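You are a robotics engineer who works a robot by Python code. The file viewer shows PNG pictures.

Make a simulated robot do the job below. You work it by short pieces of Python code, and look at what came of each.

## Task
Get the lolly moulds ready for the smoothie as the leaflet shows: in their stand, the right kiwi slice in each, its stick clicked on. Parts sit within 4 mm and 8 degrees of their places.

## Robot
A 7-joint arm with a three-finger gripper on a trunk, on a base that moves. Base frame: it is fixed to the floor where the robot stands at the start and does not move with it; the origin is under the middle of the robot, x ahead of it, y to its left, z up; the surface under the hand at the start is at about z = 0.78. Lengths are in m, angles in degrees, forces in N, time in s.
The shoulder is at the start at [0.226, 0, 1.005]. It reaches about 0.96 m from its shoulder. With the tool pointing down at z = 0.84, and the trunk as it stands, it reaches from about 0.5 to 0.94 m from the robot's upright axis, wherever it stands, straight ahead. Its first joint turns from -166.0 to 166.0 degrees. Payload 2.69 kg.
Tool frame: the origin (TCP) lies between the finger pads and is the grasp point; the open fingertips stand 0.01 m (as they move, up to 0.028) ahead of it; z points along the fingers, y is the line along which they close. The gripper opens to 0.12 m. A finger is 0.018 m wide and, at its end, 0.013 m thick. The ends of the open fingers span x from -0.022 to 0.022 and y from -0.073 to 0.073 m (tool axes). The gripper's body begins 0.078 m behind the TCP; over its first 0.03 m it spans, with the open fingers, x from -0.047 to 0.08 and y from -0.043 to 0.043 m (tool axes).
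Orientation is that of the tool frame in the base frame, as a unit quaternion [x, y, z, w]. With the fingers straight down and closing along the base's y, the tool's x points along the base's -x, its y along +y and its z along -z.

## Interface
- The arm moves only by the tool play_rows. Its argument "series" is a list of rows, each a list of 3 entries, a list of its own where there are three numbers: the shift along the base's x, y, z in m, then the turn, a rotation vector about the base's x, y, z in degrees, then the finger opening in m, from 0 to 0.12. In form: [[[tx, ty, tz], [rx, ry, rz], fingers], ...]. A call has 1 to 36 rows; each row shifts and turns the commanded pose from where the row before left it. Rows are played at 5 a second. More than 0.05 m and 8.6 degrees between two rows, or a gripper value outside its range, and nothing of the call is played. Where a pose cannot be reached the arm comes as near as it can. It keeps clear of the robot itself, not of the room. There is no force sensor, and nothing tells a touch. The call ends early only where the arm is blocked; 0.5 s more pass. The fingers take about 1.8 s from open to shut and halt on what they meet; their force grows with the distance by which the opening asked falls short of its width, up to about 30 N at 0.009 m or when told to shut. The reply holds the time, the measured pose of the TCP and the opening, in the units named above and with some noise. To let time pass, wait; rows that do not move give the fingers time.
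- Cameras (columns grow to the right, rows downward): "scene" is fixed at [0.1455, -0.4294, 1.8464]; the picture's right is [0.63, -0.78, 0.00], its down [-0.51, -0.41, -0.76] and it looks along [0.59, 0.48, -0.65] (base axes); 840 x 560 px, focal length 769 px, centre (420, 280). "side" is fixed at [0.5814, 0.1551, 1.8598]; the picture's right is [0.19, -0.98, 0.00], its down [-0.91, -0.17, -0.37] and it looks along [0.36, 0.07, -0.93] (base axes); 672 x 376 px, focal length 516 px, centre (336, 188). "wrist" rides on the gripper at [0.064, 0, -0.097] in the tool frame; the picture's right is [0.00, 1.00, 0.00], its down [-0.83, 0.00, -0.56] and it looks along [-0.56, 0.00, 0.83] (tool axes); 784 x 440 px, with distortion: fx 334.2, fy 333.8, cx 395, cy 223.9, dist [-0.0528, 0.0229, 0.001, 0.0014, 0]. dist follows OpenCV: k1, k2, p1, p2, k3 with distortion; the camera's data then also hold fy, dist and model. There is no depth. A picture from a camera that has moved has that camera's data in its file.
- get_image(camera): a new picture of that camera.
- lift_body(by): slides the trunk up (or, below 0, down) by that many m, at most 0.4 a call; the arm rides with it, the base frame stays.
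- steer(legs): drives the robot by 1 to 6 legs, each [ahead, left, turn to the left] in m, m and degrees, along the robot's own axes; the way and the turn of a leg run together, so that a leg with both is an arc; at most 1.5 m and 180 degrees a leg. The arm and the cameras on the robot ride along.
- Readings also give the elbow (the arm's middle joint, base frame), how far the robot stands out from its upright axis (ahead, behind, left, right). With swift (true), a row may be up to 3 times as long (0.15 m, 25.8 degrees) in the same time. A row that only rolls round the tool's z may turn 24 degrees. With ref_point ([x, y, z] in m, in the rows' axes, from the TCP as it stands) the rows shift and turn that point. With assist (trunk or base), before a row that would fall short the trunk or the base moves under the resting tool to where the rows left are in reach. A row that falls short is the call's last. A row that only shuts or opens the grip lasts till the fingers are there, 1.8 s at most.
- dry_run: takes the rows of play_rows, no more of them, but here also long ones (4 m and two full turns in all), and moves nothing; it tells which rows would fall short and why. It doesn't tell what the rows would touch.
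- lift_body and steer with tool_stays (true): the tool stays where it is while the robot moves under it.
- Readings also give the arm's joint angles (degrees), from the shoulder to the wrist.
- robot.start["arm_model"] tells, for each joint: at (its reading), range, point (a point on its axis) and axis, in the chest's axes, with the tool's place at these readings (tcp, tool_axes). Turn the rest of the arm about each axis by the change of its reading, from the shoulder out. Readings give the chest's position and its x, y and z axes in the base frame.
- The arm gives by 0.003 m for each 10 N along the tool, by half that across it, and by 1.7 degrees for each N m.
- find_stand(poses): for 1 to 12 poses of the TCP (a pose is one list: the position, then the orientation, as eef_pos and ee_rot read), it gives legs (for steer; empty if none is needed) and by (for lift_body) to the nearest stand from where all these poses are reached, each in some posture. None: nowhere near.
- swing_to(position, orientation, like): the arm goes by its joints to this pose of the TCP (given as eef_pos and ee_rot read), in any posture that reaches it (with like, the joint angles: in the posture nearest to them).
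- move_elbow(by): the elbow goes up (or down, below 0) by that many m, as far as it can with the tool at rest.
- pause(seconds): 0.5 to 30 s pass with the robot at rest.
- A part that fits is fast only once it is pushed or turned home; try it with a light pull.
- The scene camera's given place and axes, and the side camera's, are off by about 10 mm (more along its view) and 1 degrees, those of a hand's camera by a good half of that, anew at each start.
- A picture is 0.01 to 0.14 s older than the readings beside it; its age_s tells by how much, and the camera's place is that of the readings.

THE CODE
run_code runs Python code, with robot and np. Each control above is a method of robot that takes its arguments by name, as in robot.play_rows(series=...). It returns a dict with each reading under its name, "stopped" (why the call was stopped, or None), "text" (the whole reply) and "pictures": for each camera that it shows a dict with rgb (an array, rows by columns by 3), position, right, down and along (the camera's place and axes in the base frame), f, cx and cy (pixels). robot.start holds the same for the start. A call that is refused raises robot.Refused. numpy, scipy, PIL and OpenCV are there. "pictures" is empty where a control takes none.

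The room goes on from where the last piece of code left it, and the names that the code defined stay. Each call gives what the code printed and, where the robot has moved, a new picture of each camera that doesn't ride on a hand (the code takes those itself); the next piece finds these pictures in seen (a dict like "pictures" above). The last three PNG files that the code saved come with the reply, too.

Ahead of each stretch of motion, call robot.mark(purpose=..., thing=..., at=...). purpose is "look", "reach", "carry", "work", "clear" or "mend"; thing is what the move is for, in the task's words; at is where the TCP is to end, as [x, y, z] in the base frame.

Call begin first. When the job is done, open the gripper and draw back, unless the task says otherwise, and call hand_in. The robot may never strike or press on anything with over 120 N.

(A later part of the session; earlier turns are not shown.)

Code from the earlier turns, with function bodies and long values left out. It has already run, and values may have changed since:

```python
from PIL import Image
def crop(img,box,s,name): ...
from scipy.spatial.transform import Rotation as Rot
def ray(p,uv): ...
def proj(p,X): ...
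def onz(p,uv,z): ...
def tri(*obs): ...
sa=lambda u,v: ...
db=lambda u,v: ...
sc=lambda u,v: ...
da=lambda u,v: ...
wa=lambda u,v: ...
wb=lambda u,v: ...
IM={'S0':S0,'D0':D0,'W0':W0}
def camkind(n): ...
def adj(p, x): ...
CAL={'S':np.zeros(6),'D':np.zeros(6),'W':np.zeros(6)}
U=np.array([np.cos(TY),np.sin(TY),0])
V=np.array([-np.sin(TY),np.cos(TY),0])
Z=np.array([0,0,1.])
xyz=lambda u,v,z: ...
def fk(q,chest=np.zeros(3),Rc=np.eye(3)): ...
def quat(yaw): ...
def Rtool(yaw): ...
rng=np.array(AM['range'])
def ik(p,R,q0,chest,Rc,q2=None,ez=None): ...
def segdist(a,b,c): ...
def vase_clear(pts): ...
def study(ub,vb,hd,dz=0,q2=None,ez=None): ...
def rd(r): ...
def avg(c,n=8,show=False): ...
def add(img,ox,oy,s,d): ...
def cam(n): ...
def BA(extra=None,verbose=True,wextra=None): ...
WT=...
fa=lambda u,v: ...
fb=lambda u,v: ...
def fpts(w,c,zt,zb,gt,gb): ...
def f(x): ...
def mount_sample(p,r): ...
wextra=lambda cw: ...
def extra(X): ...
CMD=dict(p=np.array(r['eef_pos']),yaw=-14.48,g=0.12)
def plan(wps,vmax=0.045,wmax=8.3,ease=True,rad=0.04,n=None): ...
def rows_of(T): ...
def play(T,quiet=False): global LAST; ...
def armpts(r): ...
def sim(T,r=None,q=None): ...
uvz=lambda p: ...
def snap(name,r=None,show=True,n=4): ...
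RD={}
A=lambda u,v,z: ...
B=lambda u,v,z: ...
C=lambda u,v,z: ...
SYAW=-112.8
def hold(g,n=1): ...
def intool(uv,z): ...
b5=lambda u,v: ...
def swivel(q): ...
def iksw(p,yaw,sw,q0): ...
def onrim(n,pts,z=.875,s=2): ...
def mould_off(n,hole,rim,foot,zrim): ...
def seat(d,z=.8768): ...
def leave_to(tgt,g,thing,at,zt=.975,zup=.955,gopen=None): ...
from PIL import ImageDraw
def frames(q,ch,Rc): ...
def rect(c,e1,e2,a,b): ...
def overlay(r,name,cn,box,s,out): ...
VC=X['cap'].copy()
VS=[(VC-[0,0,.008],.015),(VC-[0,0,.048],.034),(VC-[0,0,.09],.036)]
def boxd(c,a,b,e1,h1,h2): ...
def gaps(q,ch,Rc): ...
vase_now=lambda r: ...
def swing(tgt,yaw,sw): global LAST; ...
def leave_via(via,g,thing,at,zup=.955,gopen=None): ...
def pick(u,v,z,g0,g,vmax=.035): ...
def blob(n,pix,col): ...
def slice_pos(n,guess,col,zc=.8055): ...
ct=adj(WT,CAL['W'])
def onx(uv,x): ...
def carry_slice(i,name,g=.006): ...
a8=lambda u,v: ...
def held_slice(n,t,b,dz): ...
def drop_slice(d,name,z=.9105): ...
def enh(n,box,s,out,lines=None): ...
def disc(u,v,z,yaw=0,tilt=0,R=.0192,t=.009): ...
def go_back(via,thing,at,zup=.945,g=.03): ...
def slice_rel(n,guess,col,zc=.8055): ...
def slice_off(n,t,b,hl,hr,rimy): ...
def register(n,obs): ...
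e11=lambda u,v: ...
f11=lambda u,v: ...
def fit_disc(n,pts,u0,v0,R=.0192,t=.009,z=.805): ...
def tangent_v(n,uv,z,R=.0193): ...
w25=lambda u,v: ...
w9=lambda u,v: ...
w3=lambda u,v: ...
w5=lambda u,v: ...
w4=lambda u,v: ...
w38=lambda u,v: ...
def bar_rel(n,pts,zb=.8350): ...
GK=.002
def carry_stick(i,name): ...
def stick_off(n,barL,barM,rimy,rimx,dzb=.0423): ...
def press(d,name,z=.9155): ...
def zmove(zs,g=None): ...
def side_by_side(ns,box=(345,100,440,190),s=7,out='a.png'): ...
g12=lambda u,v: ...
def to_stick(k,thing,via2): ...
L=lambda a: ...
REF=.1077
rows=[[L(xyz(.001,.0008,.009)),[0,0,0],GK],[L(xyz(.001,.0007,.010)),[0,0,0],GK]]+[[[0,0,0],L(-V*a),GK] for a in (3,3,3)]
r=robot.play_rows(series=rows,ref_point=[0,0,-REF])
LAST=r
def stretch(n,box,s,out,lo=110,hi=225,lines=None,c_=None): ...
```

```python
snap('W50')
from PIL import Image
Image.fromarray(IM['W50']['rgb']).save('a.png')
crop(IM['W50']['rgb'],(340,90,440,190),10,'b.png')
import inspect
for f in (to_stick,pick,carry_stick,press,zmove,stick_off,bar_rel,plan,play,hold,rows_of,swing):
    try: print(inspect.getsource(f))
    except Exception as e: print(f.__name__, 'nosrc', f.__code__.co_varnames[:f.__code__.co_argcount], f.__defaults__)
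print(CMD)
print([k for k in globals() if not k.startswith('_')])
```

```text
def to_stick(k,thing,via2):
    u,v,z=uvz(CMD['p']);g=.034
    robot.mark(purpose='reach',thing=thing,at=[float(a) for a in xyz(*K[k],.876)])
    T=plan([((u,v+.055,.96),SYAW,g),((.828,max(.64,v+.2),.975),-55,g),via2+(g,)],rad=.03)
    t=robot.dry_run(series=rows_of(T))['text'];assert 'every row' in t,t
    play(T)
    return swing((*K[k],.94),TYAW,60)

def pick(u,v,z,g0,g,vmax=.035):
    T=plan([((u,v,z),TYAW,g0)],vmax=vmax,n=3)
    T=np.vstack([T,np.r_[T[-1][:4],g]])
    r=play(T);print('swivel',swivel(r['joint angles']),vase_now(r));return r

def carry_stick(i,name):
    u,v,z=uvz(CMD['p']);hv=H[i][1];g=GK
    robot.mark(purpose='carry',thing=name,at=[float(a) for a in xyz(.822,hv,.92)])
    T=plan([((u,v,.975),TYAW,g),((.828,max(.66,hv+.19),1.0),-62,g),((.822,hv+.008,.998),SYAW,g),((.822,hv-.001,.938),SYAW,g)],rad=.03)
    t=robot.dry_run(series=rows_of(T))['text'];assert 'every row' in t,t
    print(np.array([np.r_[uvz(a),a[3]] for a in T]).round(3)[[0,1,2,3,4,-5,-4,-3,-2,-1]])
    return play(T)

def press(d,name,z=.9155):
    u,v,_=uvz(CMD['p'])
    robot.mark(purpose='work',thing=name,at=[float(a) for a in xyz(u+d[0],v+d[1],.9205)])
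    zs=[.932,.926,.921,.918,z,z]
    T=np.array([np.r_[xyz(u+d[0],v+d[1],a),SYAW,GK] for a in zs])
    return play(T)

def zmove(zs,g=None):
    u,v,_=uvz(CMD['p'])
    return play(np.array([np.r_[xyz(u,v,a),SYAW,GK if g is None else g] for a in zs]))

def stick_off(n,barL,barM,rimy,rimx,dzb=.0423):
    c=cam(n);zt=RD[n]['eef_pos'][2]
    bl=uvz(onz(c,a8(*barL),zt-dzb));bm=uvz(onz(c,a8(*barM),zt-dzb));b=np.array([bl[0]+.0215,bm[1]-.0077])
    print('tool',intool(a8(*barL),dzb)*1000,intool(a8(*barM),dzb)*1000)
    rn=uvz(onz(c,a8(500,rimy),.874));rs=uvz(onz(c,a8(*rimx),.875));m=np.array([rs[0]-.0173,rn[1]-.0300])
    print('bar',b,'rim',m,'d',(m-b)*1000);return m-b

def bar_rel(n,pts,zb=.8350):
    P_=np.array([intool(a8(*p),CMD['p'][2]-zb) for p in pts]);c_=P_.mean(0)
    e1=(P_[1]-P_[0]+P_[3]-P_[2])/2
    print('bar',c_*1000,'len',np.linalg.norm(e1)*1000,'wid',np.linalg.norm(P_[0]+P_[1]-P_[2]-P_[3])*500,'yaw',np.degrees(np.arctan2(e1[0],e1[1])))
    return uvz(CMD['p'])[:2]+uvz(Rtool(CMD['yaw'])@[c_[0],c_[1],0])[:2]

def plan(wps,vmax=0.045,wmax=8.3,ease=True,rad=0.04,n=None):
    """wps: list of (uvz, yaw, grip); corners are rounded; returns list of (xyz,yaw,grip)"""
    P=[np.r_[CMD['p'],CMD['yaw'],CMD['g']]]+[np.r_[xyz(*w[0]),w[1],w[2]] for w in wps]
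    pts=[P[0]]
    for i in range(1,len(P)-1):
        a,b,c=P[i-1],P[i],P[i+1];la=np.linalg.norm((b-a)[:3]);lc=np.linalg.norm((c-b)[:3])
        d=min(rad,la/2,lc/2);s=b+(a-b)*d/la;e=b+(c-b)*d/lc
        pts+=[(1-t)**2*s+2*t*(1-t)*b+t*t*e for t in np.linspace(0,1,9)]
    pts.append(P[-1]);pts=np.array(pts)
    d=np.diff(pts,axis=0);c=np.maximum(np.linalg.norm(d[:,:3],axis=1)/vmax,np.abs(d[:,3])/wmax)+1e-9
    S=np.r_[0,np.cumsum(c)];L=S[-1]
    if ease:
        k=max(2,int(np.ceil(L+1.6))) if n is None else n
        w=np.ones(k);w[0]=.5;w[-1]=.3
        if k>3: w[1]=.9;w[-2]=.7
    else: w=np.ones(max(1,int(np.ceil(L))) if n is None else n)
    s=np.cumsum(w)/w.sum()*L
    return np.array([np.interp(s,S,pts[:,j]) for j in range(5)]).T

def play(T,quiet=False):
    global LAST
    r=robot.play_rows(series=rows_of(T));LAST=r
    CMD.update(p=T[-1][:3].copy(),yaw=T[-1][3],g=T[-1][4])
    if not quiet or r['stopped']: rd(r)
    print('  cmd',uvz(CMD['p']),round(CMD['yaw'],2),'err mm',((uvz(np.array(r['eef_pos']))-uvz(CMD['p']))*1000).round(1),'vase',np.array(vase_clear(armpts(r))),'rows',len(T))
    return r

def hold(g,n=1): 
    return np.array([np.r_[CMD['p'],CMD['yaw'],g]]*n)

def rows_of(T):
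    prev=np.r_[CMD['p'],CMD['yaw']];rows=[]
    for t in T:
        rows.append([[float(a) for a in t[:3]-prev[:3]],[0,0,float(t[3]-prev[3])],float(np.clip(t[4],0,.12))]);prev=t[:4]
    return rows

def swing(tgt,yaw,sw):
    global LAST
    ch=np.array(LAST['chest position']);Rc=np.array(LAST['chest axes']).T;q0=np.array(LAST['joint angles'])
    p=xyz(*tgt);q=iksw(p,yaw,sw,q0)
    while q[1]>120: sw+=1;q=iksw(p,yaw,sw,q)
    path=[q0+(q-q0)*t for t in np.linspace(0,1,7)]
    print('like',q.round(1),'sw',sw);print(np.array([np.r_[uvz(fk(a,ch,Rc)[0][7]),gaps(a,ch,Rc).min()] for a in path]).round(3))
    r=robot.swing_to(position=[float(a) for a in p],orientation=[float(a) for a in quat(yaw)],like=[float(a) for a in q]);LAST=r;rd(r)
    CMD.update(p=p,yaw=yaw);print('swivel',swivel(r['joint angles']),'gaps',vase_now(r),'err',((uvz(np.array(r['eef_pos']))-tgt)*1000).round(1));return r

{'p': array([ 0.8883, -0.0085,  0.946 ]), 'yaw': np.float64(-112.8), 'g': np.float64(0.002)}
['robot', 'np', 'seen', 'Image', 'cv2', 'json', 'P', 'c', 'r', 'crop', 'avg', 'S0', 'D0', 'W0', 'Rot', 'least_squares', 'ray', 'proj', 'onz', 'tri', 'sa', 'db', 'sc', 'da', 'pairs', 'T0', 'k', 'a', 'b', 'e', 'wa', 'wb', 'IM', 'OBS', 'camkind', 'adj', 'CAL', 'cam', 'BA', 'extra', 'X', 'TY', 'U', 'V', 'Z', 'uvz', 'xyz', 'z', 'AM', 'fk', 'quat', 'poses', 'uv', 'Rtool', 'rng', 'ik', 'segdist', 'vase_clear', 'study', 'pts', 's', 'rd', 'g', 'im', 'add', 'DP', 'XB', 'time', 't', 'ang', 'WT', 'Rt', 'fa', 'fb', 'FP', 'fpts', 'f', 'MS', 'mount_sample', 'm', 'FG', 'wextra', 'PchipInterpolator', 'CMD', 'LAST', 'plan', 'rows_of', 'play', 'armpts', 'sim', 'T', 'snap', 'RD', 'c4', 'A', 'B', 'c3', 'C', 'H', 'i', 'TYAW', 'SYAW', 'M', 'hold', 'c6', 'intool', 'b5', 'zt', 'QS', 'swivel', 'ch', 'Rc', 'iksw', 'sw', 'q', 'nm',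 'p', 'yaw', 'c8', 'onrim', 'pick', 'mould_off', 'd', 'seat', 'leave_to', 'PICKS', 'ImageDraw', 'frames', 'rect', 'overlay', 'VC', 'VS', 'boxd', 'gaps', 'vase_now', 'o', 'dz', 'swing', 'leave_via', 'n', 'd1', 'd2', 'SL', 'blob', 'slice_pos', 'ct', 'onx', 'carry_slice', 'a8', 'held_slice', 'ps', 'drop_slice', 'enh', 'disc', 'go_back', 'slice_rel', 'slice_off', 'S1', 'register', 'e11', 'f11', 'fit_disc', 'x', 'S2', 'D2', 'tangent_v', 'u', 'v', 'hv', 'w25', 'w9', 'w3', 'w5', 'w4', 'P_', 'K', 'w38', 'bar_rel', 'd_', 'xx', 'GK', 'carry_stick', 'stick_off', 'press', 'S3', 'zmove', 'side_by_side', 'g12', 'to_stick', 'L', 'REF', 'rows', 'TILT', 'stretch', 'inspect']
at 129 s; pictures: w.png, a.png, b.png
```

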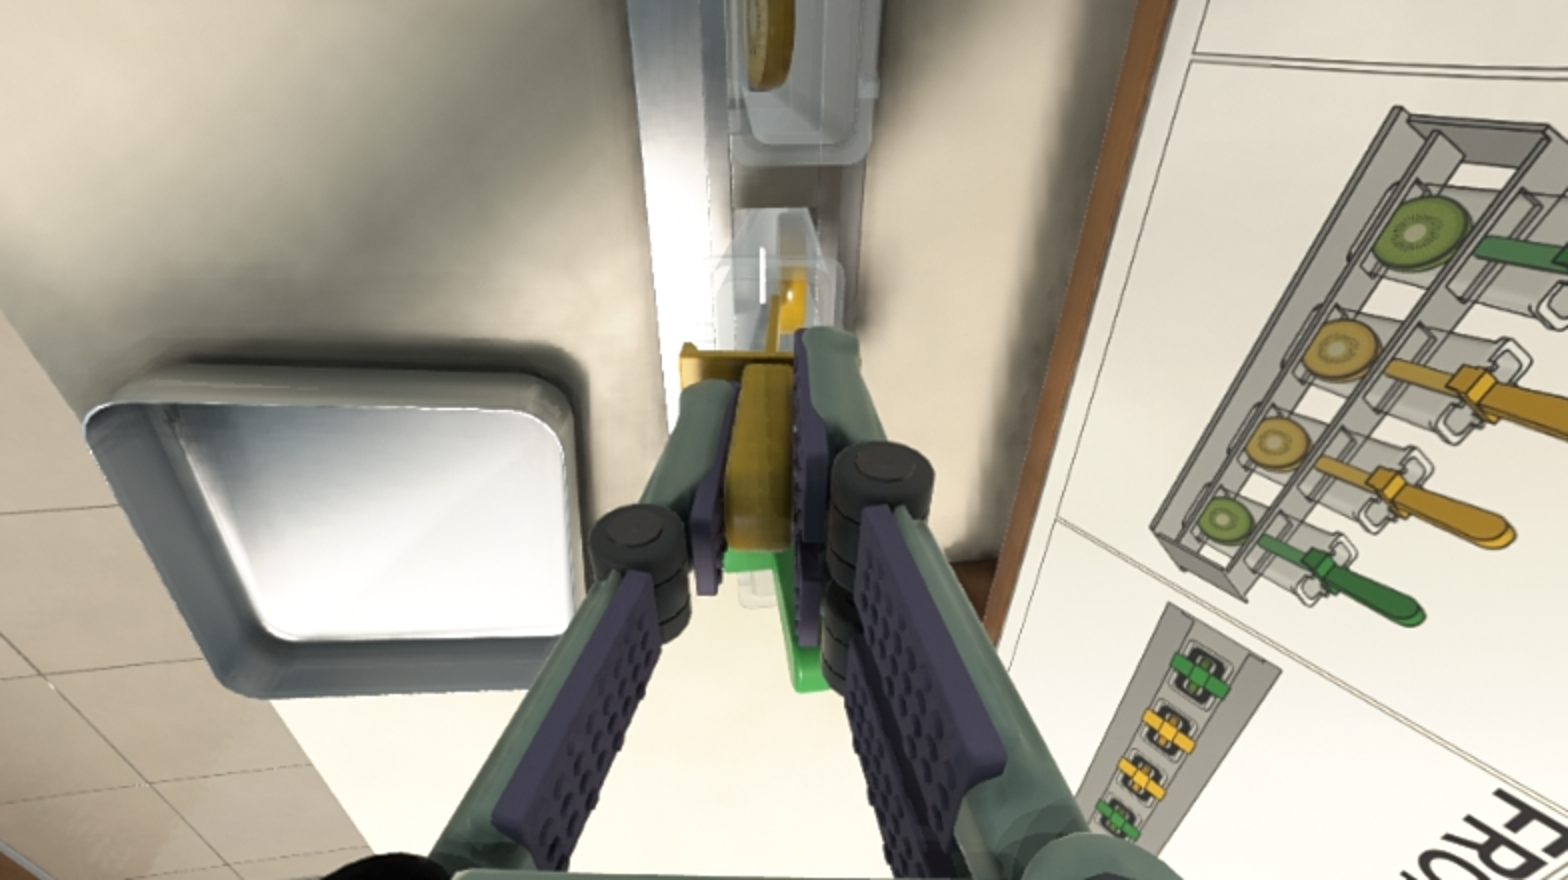

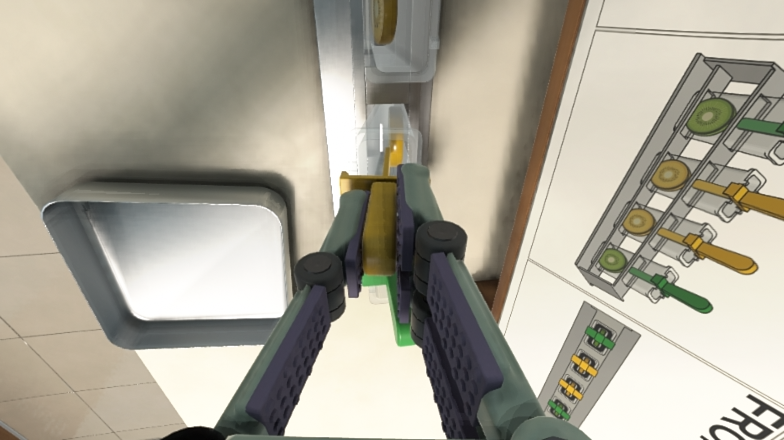

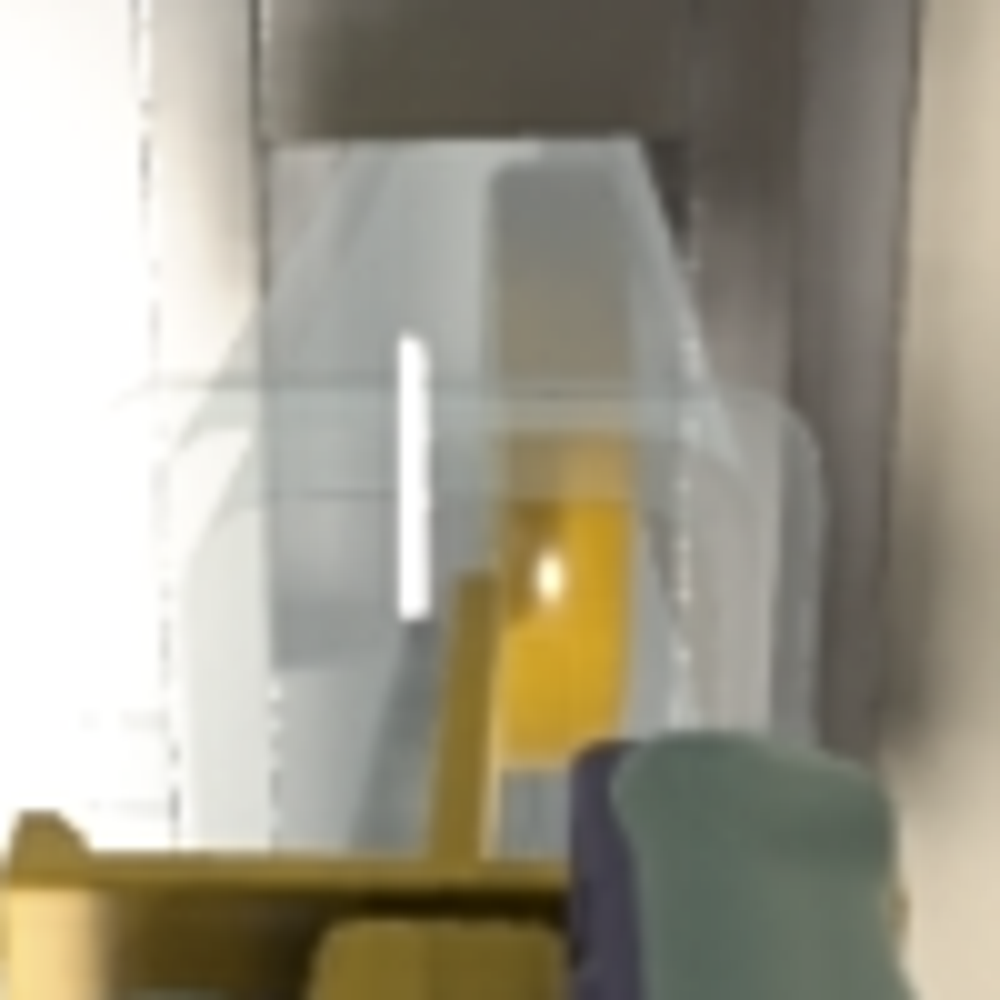

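```python
print(VC,VS)
print(LAST['joint angles'],LAST['chest position'],uvz(np.array(LAST['chest position'])),uvz(np.array(LAST['elbow'])) if 'elbow' in LAST else LAST.keys())
print(RD['W50']['joint angles'] if 'joint angles' in RD['W50'] else RD['W50'].keys())
Image.fromarray(seen['scene']['rgb']).resize((1680,1120)).save('a.png') if 'scene' in seen else None
```

```text
[0.8394 0.2483 1.022 ] [(array([0.8394, 0.2483, 1.014 ]), 0.015), (array([0.8394, 0.2483, 0.974 ]), 0.034), (array([0.8394, 0.2483, 0.932 ]), 0.036)]
[96.8, 101.7, -72.7, 123.4, -76.1, 90.5, -52.3] [0.4857, 0.3143, 1.0352] [0.3243 0.4791 1.0352] [0.469  0.1438 1.1179]
[96.8, 101.7, -72.7, 123.4, -76.1, 90.5, -52.3]
at 129 s; pictures: a.png
```

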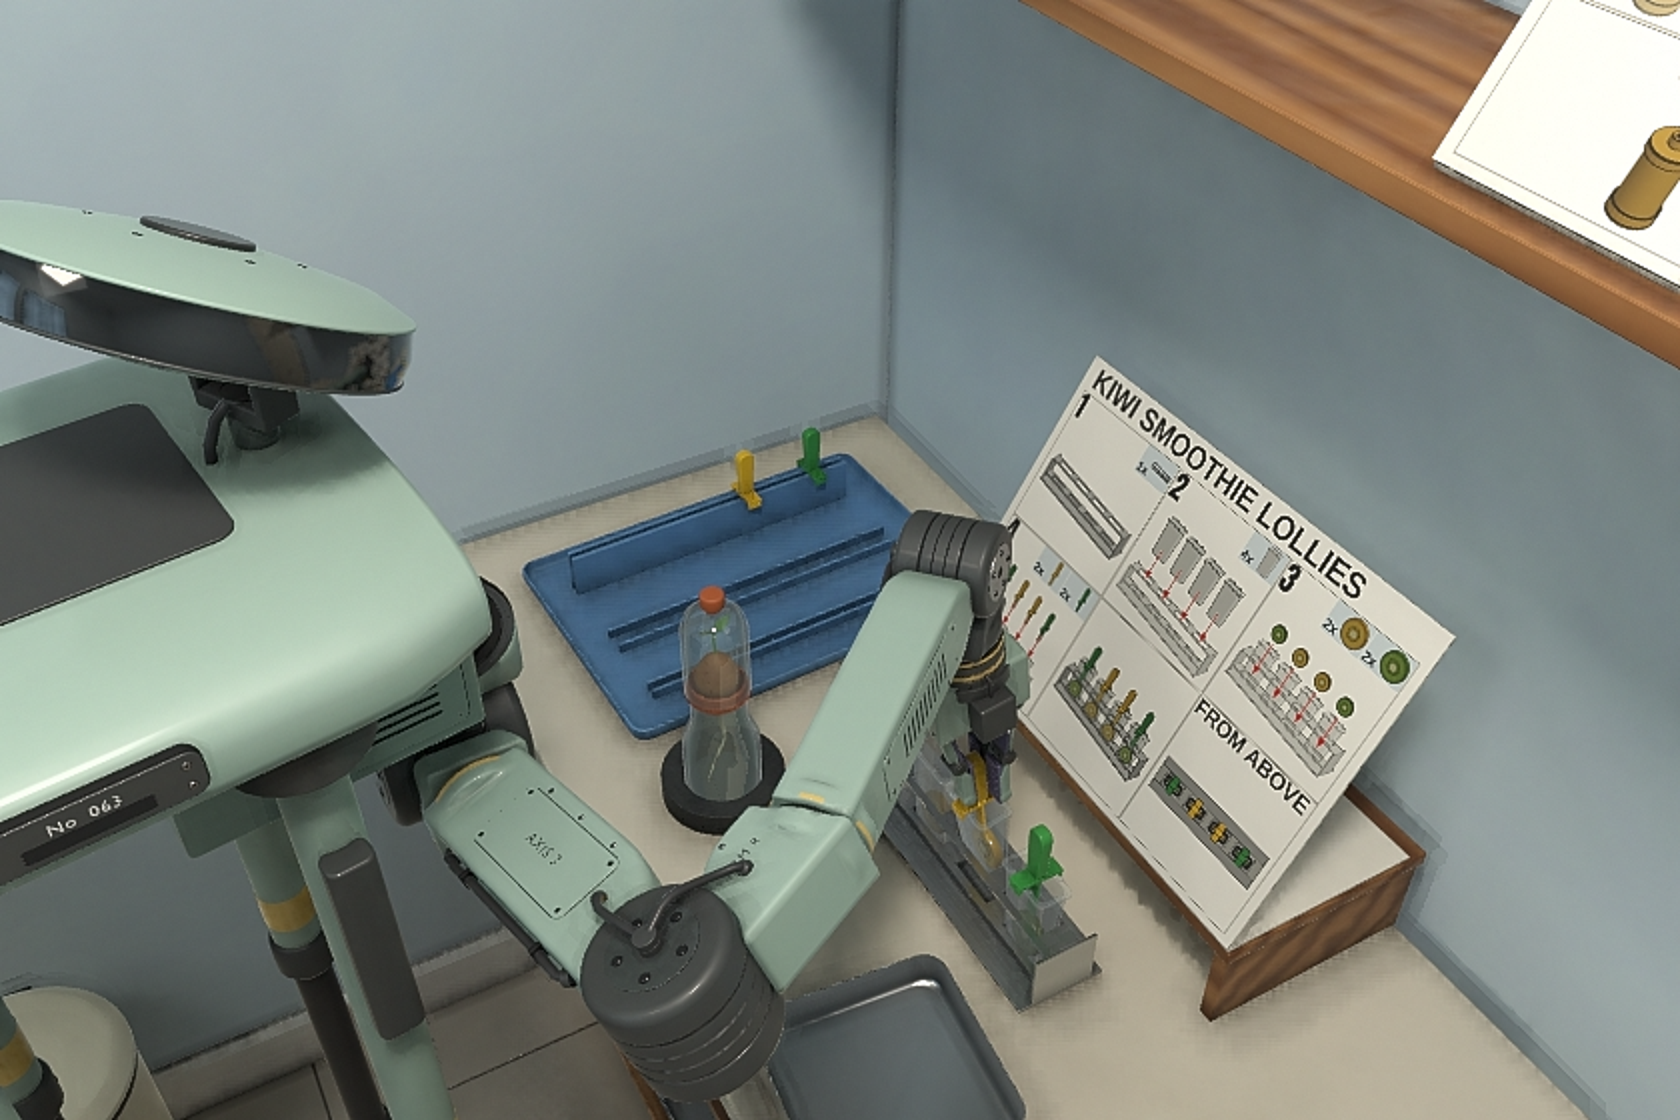

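```python
snap('W51',show=False,n=12)
r=robot.pause(seconds=8);LAST=r;rd(r)
snap('W52',show=False,n=12)
def prof(n,y0,y1):
    a=IM[n]['rgb'][y0:y1,375:415].astype(float).mean(0);return (a[:,0]-a[:,2])
np.set_printoptions(linewidth=200)
for y0,y1 in((118,126),(134,139),(141,146),(158,163)):
    print(y0);print(prof('W51',y0,y1).round(0));print(prof('W52',y0,y1).round(0))
A_=Image.fromarray(IM['W51']['rgb'][95:185,360:425]).resize((780,1080),Image.BICUBIC);B_=Image.fromarray(IM['W52']['rgb'][95:185,360:425]).resize((780,1080),Image.BICUBIC)
o=Image.new('RGB',(1560,1080));o.paste(A_,(0,0));o.paste(B_,(780,0));o.save('a.png')
print(rng)
```

```text
stopped None t 136.8 tcp uvz [0.8052 0.3395 0.9445] rot [   8.78   -0.04 -112.91] gap 0.0122
  q [96.8, 101.7, -72.7, 123.3, -76.1, 90.5, -52.3] elbow [0.469  0.1438 1.1179] base [0.3667, 0.3447, -14.3] chest [0.4857, 0.3143, 1.0352]
118
[-0. -1. -1. -1.  0.  1.  2.  2.  2.  1.  2.  2.  3.  7. 13. 19. 22. 22. 22. 20. 20. 20. 20. 19. 19. 18. 16. 11.  7.  4.  2.  2.  3.  4.  7. 10. 12. 13. 14. 13.]
[-1. -1. -1. -0.  0.  1.  2.  3.  2.  2.  2.  2.  4.  8. 13. 19. 22. 22. 22. 21. 20. 20. 20. 20. 19. 18. 17. 13.  8.  4.  3.  2.  2.  4.  6. 10. 12. 13. 13. 13.]
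134
[ 0. -0. -1. -0.  0.  0.  0.  2.  1.  1.  1.  1.  5. 12. 22. 34. 42. 47. 50. 54. 59. 67. 73. 78. 79. 78. 72. 58. 36. 18.  9.  6.  6.  6.  7.  7.  7.  6.  6.  7.]
[-0. -1. -1. -0. -0.  0.  0.  2.  2.  1.  1.  1.  6. 13. 24. 35. 43. 48. 51. 54. 60. 68. 74. 78. 80. 79. 74. 59. 38. 18.  9.  6.  5.  6.  7.  7.  6.  6.  6.  6.]
141
[  1.   1.   1.   1.   1.   0.   0.   3.   3.   2.   2.   4.  12.  23.  41.  60.  73.  81.  84.  89. 103. 124. 143. 154. 157. 152. 135.  98.  54.  23.  11.   9.   9.   9.   9.   9.   9.   9.   9.
   9.]
[  1.   1.   0.   0.   0.   0.   0.   1.   4.   3.   3.   5.  11.  24.  42.  61.  75.  82.  84.  89. 103. 125. 145. 157. 160. 156. 140. 105.  60.  26.  13.  10.   9.   9.   9.   9.   9.   9.   9.
   9.]
158
[ -0.  -1.  -1.  -2.  -1.  -1.  -0.   6.  24.  53.  76.  87.  89.  92. 106. 128. 146. 154. 156. 156. 156. 155. 154. 152. 147. 134. 101.  57.  21.   5.   1.   2.   3.   4.   7.   9.  10.   9.   9.
   9.]
[ -1.  -1.  -1.  -1.  -1.  -1.  -0.   6.  25.  54.  78.  89.  91.  95. 108. 129. 147. 155. 157. 157. 157. 156. 155. 153. 149. 135. 102.  58.  22.   6.   2.   2.   3.   5.   7.   9.  10.   9.   9.
   9.]
[[-164.  164.]
 [ -66.  124.]
 [-147.  147.]
 [   2.  147.]
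 [-164.  164.]
 [-115.  115.]
 [-172.  172.]]
at 137 s; pictures: scene, side, a.png
```

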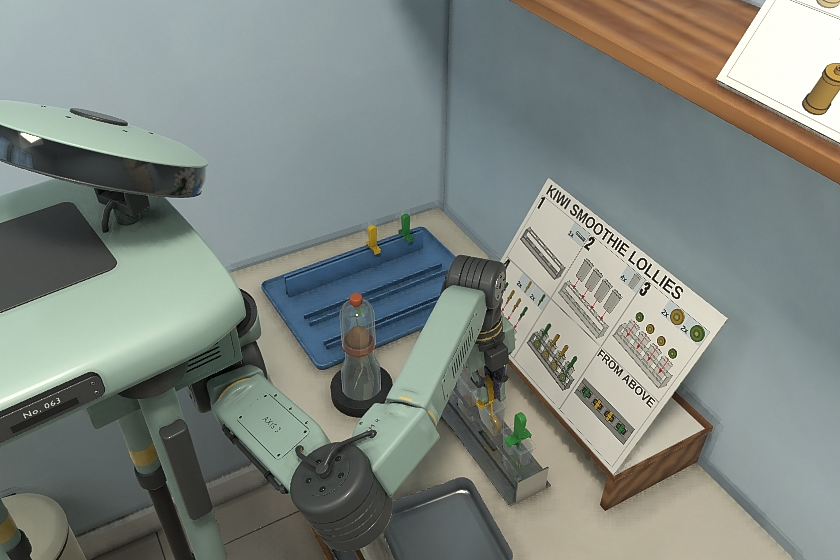

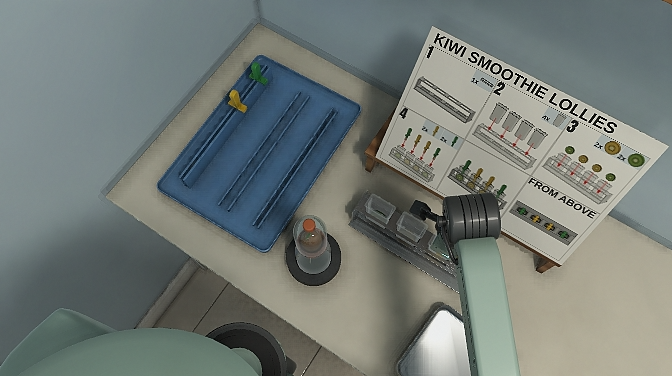

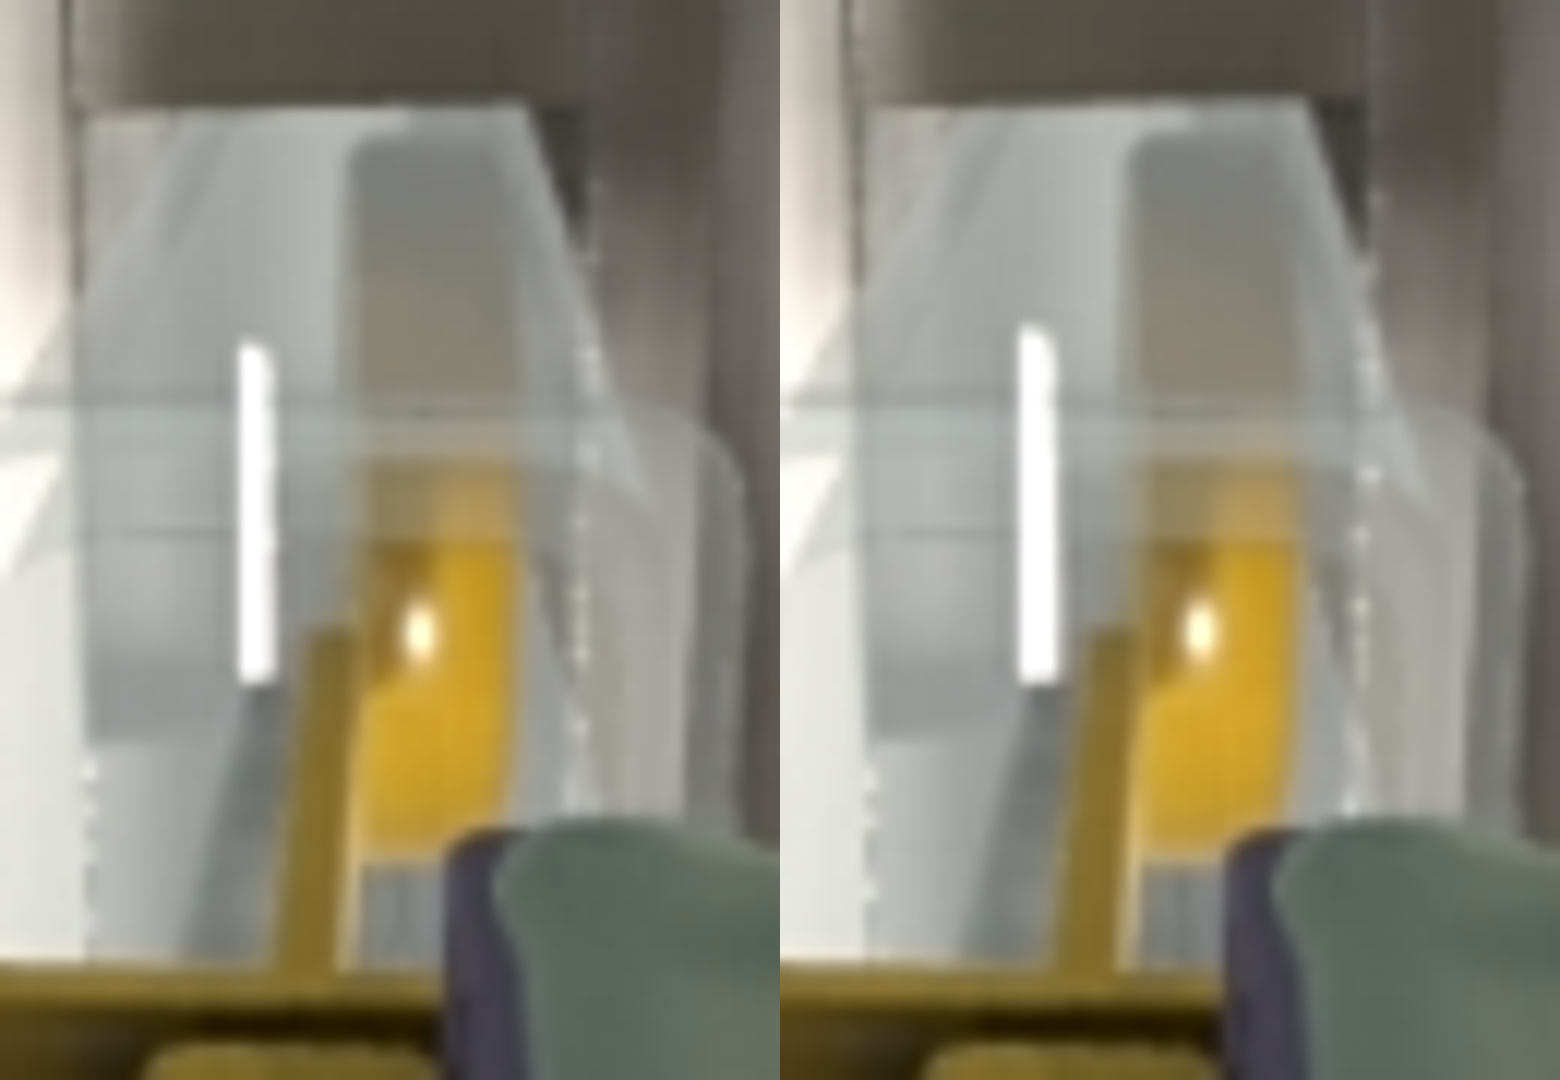

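```python
cw=adj(WT,CAL['W']);print(CAL['W'],cw['position'])
I=(IM['W51']['rgb'].astype(float)+IM['W52']['rgb'])/2
def pj(p): return np.array(proj(cw,np.array(p))).round(1)
for nm,p in dict(rimnear=(.0315,0,.046),slicec=(.0015,0,.111),slicetop=(.0015,0,.091),floor=(.0015,0,.131),floornear=(.022,0,.133),floorfar=(-.02,0,.133),tip=(.0015,0,.085)).items(): print(nm,pj(p))
g_=I.mean(2)
for y in (106,108,112,116,120,124):
    print(y,g_[y,360:416].round(0).astype(int).tolist())
a=I[92:182,345:435];a=np.clip((a-90)*2,0,255).astype(np.uint8)
Image.fromarray(a).resize((1170,1170),Image.LANCZOS).save('a.png')
print(list(IM.keys()))
```

```text
[ 0.005  -0.0099 -0.0123  0.0004 -0.0014 -0.0135] [ 0.078   0.0048 -0.1018]
rimnear [[385.4 126.7]]
slicec [[388.6 141. ]]
slicetop [[387.8 152.4]]
floor [[389.3 131.3]]
floornear [[389.6 101. ]]
floorfar [[389.2 158.5]]
tip [[387.5 156.1]]
106 [212, 204, 193, 184, 177, 146, 126, 151, 166, 166, 168, 172, 171, 162, 164, 165, 161, 158, 157, 165, 167, 169, 171, 172, 175, 178, 179, 180, 180, 172, 153, 143, 142, 140, 137, 135, 136, 136, 136, 136, 137, 139, 146, 149, 123, 75, 62, 62, 67, 79, 77, 76, 74, 74, 75, 74]
108 [216, 207, 195, 186, 181, 154, 131, 155, 163, 163, 168, 173, 173, 172, 166, 159, 156, 156, 163, 168, 166, 168, 170, 172, 175, 177, 179, 180, 166, 138, 126, 124, 125, 125, 126, 126, 126, 127, 127, 126, 126, 132, 143, 147, 148, 104, 69, 65, 71, 83, 84, 80, 79, 78, 79, 78]
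112 [225, 214, 202, 192, 187, 164, 133, 160, 171, 168, 167, 177, 176, 167, 158, 155, 160, 165, 165, 166, 165, 167, 170, 172, 175, 177, 179, 180, 160, 139, 126, 124, 124, 124, 123, 123, 124, 124, 124, 124, 125, 126, 129, 137, 148, 154, 130, 75, 77, 105, 103, 95, 94, 93, 94, 92]
116 [234, 225, 216, 209, 206, 182, 136, 160, 174, 178, 173, 173, 171, 165, 164, 164, 164, 163, 163, 164, 163, 167, 169, 171, 175, 178, 179, 180, 158, 141, 128, 126, 125, 125, 125, 124, 124, 124, 124, 124, 125, 126, 130, 136, 138, 146, 154, 142, 130, 130, 109, 107, 107, 108, 106, 103]
120 [245, 242, 235, 231, 228, 201, 168, 173, 172, 170, 168, 166, 167, 168, 164, 164, 162, 162, 162, 163, 164, 167, 169, 172, 175, 178, 180, 177, 157, 145, 131, 129, 128, 128, 128, 126, 127, 126, 126, 126, 125, 125, 130, 142, 145, 146, 151, 156, 156, 132, 114, 115, 117, 118, 115, 112]
124 [251, 250, 245, 210, 205, 194, 165, 165, 167, 166, 166, 169, 168, 166, 164, 163, 162, 161, 157, 174, 254, 249, 213, 174, 172, 175, 176, 173, 152, 145, 130, 129, 129, 129, 128, 127, 128, 127, 127, 128, 127, 127, 129, 141, 150, 150, 149, 151, 171, 182, 146, 134, 133, 132, 128, 124]
['S0', 'D0', 'W0', 'W1', 'W2', 'W3', 'W4', 'W5', 'W6', 'W7', 'W8', 'W9', 'W10', 'W11', 'W12', 'Wrel', 'W13', 'W14', 'W15', 'W16', 'W17', 'W18', 'W19', 'W20', 'W21', 'W22', 'W23', 'Wlow', 'W24', 'W24b', 'W25', 'W26', 'W27', 'W28', 'W29', 'W30', 'W31', 'W32', 'W33', 'W34', 'W35', 'W36', 'W37', 'W38', 'W39', 'W40', 'W41', 'W42', 'W43', 'W44', 'W45', 'W46', 'W47', 'W48', 'W49', 'W49b', 'W50', 'W51', 'W52']
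at 137 s; pictures: a.png
```

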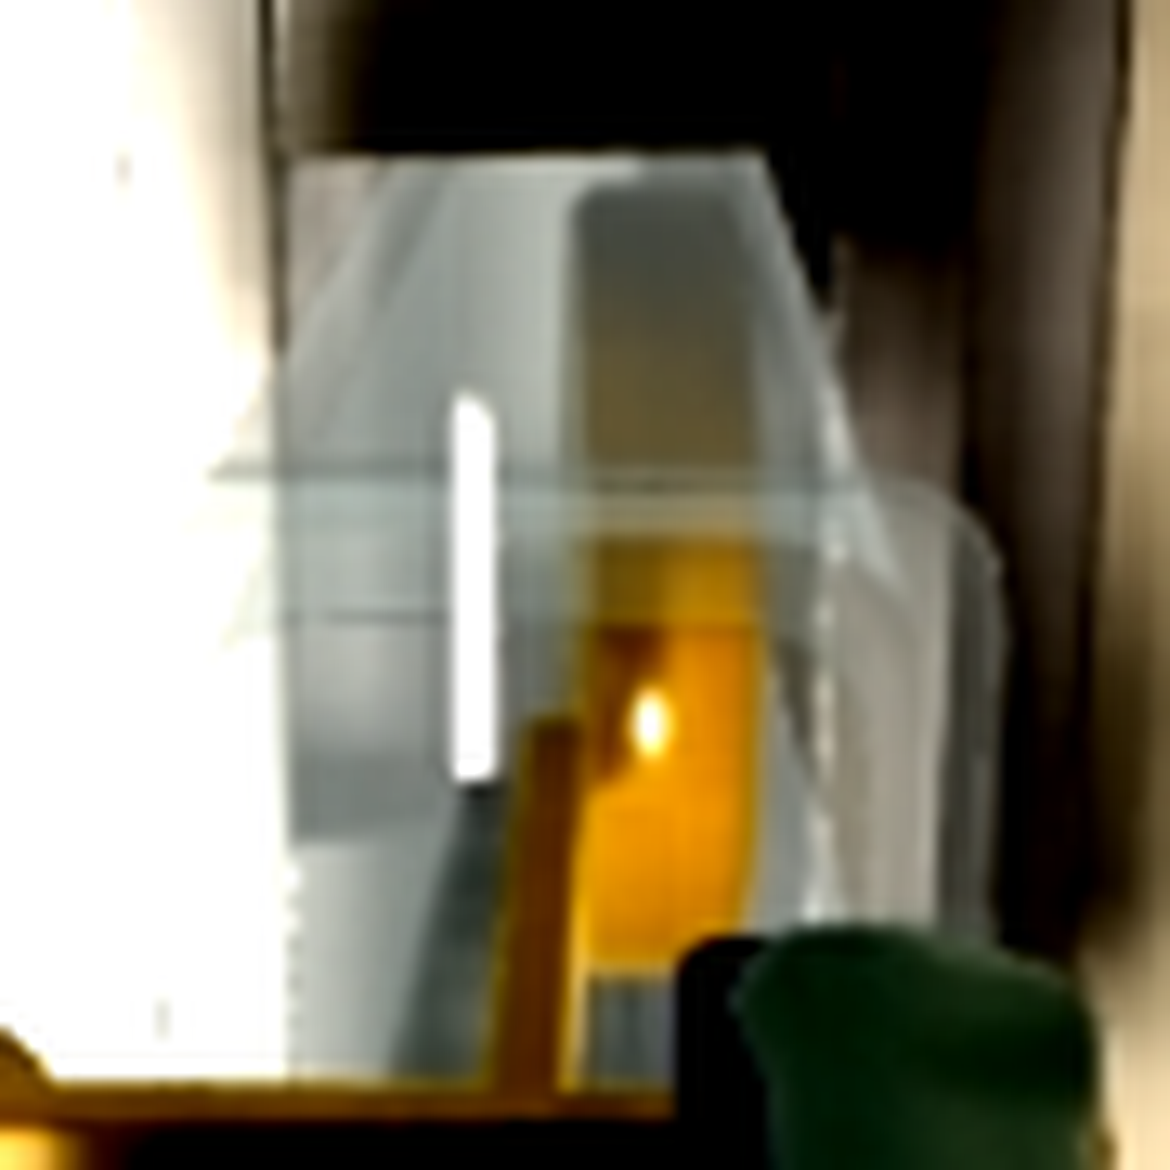

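```python
ax=lambda th:-np.sin(np.radians(th))*U+np.cos(np.radians(th))*Z
PS={'p':CMD['p']-REF*Z+REF*ax(9),'th':9.}
def trows(seq):
    p,th=PS['p'],PS['th'];rows=[]
    for q_,t_ in seq:
        rows.append([L(q_-p),L(-V*(t_-th)),GK]);p,th=q_,t_
    return rows
def tplay(seq,swift=False):
    global LAST
    r=robot.play_rows(series=trows(seq),swift=swift) if swift else robot.play_rows(series=trows(seq))
    LAST=r;PS.update(p=seq[-1][0],th=seq[-1][1]);rd(r);print('  cmd',uvz(PS['p']),PS['th'],'vase',vase_now(r));return r
p0=PS['p'];lift=[(p0+ax(9)*d,9.) for d in (.012,.03,.042,.045)]
PIV=lift[-1][0]+.06*ax(9)
at=lambda th:(PIV-.06*ax(th),float(th))
seq=lift+[at(t) for t in (18,27,18,9,2,-4)]
print(robot.dry_run(series=trows(seq))['text'])
q=np.array(LAST['joint angles']);ch=np.array(LAST['chest position']);Rc=np.array(LAST['chest axes']).T
for p_,t_ in seq:
    R_=Rot.from_rotvec(-V*np.radians(t_)).as_matrix()@Rtool(SYAW);q,e=ik(p_,R_,q,ch,Rc)
    print(uvz(p_).round(3),t_,'bottom',uvz(p_-.135*ax(t_)).round(3),q.round(0),round(e,2),gaps(q,ch,Rc),uvz(fk(q,ch,Rc)[0][3]).round(3))
```

```text
every row is in reach
[0.802 0.339 0.957] 9.0 bottom [0.823 0.339 0.823] [ 97. 102. -71. 123. -75.  91. -52.] 0.0 [0.178 0.236 0.374] [0.467 0.146 1.124]
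[0.799 0.339 0.974] 9.0 bottom [0.821 0.339 0.841] [ 97. 104. -69. 122. -73.  93. -53.] 0.0 [0.178 0.245 0.375] [0.465 0.148 1.132]
[0.798 0.339 0.986] 9.0 bottom [0.819 0.339 0.853] [ 97. 104. -68. 121. -71.  94. -53.] 0.0 [0.178 0.252 0.375] [0.464 0.15  1.137]
[0.797 0.339 0.989] 9.0 bottom [0.818 0.339 0.856] [ 97. 104. -67. 121. -71.  94. -53.] 0.0 [0.178 0.254 0.375] [0.464 0.15  1.138]
[0.806 0.339 0.991] 18.0 bottom [0.848 0.339 0.863] [101. 102. -65. 126. -77.  88. -52.] 0.0 [0.178 0.244 0.385] [0.444 0.144 1.123]
[0.815 0.339 0.995] 27.0 bottom [0.876 0.339 0.875] [104.  98. -63. 130. -83.  83. -51.] 0.0 [0.178 0.235 0.393] [0.424 0.139 1.104]
[0.806 0.339 0.991] 18.0 bottom [0.848 0.339 0.863] [101. 101. -65. 126. -77.  89. -52.] 0.0 [0.178 0.244 0.384] [0.444 0.144 1.121]
[0.797 0.339 0.989] 9.0 bottom [0.818 0.339 0.856] [ 97. 104. -67. 121. -71.  94. -53.] 0.0 [0.177 0.254 0.374] [0.465 0.149 1.136]
[0.79  0.339 0.988] 2.0 bottom [0.795 0.339 0.854] [ 95. 106. -69. 118. -67.  99. -54.] 0.0 [0.177 0.261 0.366] [0.481 0.154 1.145]
[0.784 0.339 0.989] -4.0 bottom [0.774 0.339 0.854] [ 92. 107. -71. 115. -64. 103. -54.] 0.0 [0.177 0.267 0.359] [0.495 0.159 1.151]
at 137 s; pictures: scene, side
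```

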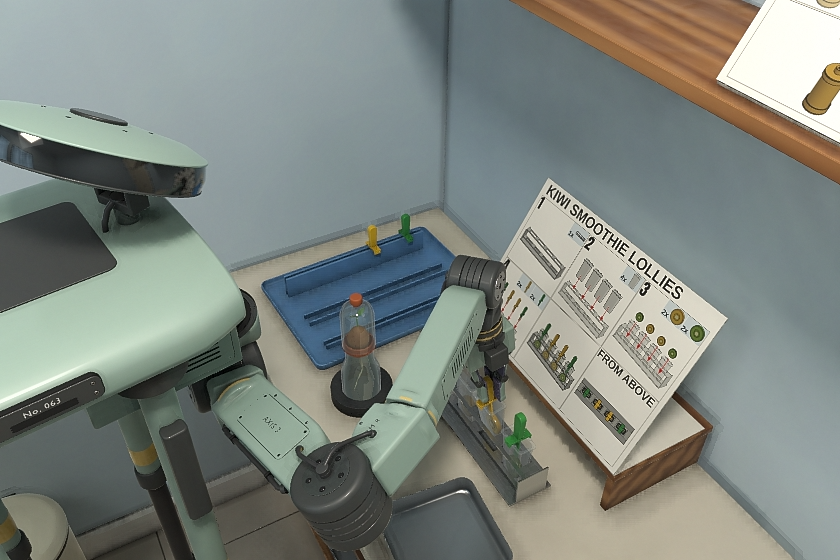

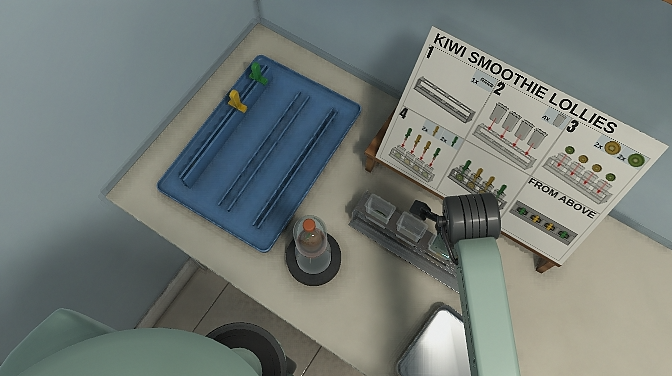

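```python
robot.mark(purpose='mend',thing='yellow kiwi slice in the third mould',at=L(lift[-1][0]))
r=tplay(lift)
snap('W53',show=False,n=8)
def look(n,f='a.png'):
    a=IM[n]['rgb'][80:190,340:440].astype(float);a=np.clip((a-50)*1.35,0,255).astype(np.uint8)
    Image.fromarray(a).resize((1000,1100),Image.LANCZOS).save(f)
look('W53')
s_=avg('scene',6);crop(s_['rgb'],(430,350,570,510),7,'b.png')
```

```text
stopped None t 137.9 tcp uvz [0.7972 0.3388 0.9892] rot [   8.78   -0.04 -112.91] gap 0.0122
  q [97.5, 104.4, -67.2, 121.2, -70.9, 93.9, -53.2] elbow [0.4628 0.1509 1.1386] base [0.3667, 0.3447, -14.3] chest [0.4857, 0.3143, 1.0352]
  cmd [0.7971 0.3393 0.9891] 9.0 vase [0.178 0.254 0.375]
at 138 s; pictures: scene, side, a.png, b.png
```

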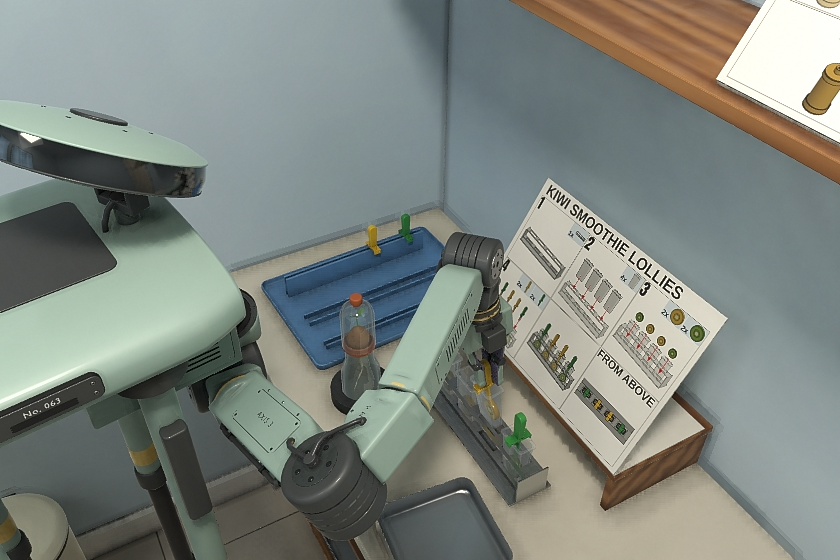

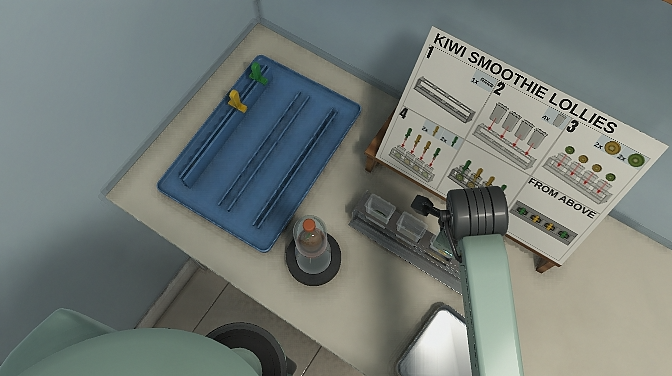

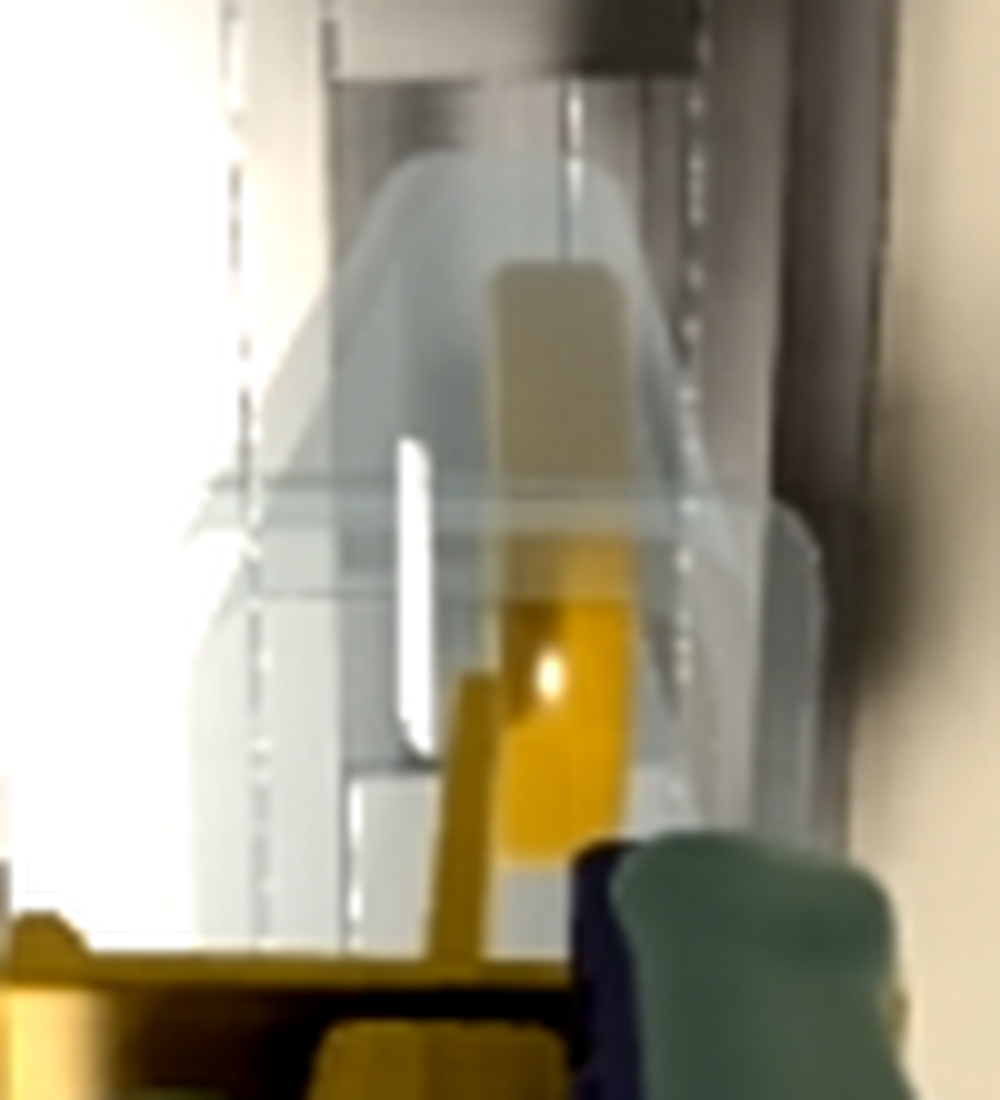

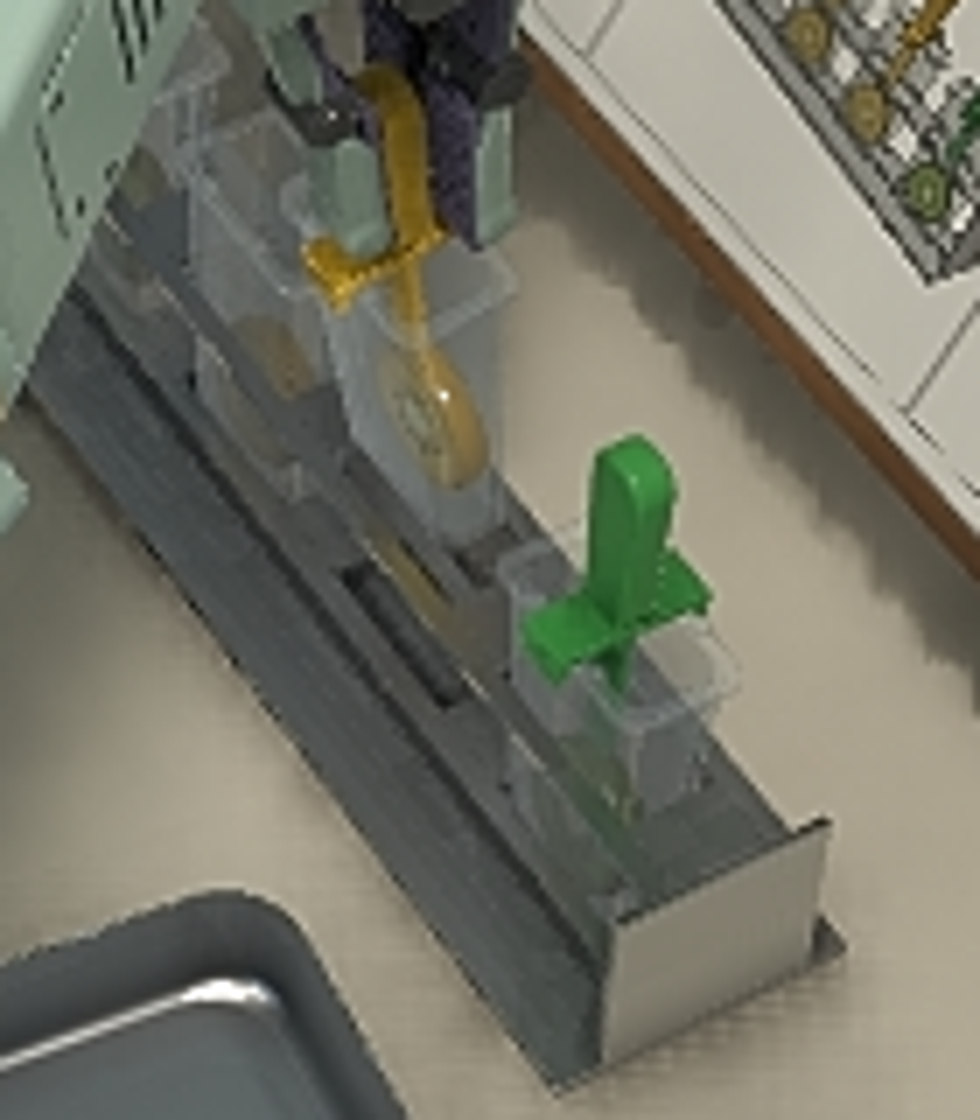

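```python
robot.mark(purpose='mend',thing='yellow kiwi slice in the third mould',at=L(at(27)[0]))
r=tplay([at(27),at(27)],swift=True)
snap('W54',show=False,n=8);look('W54','a.png')
s_=avg('scene',4);crop(s_['rgb'],(430,340,570,500),7,'b.png')
```

```text
stopped None t 138.8 tcp uvz [0.817  0.3394 0.995 ] rot [  26.84    0.05 -112.71] gap 0.0122
  q [103.7, 98.8, -63.6, 130.3, -82.7, 82.7, -50.8] elbow [0.4244 0.1383 1.1052] base [0.3667, 0.3447, -14.3] chest [0.4855, 0.3143, 1.0352]
  cmd [0.8149 0.3393 0.9949] 27.0 vase [0.179 0.235 0.394]
at 139 s; pictures: scene, side, a.png, b.png
```

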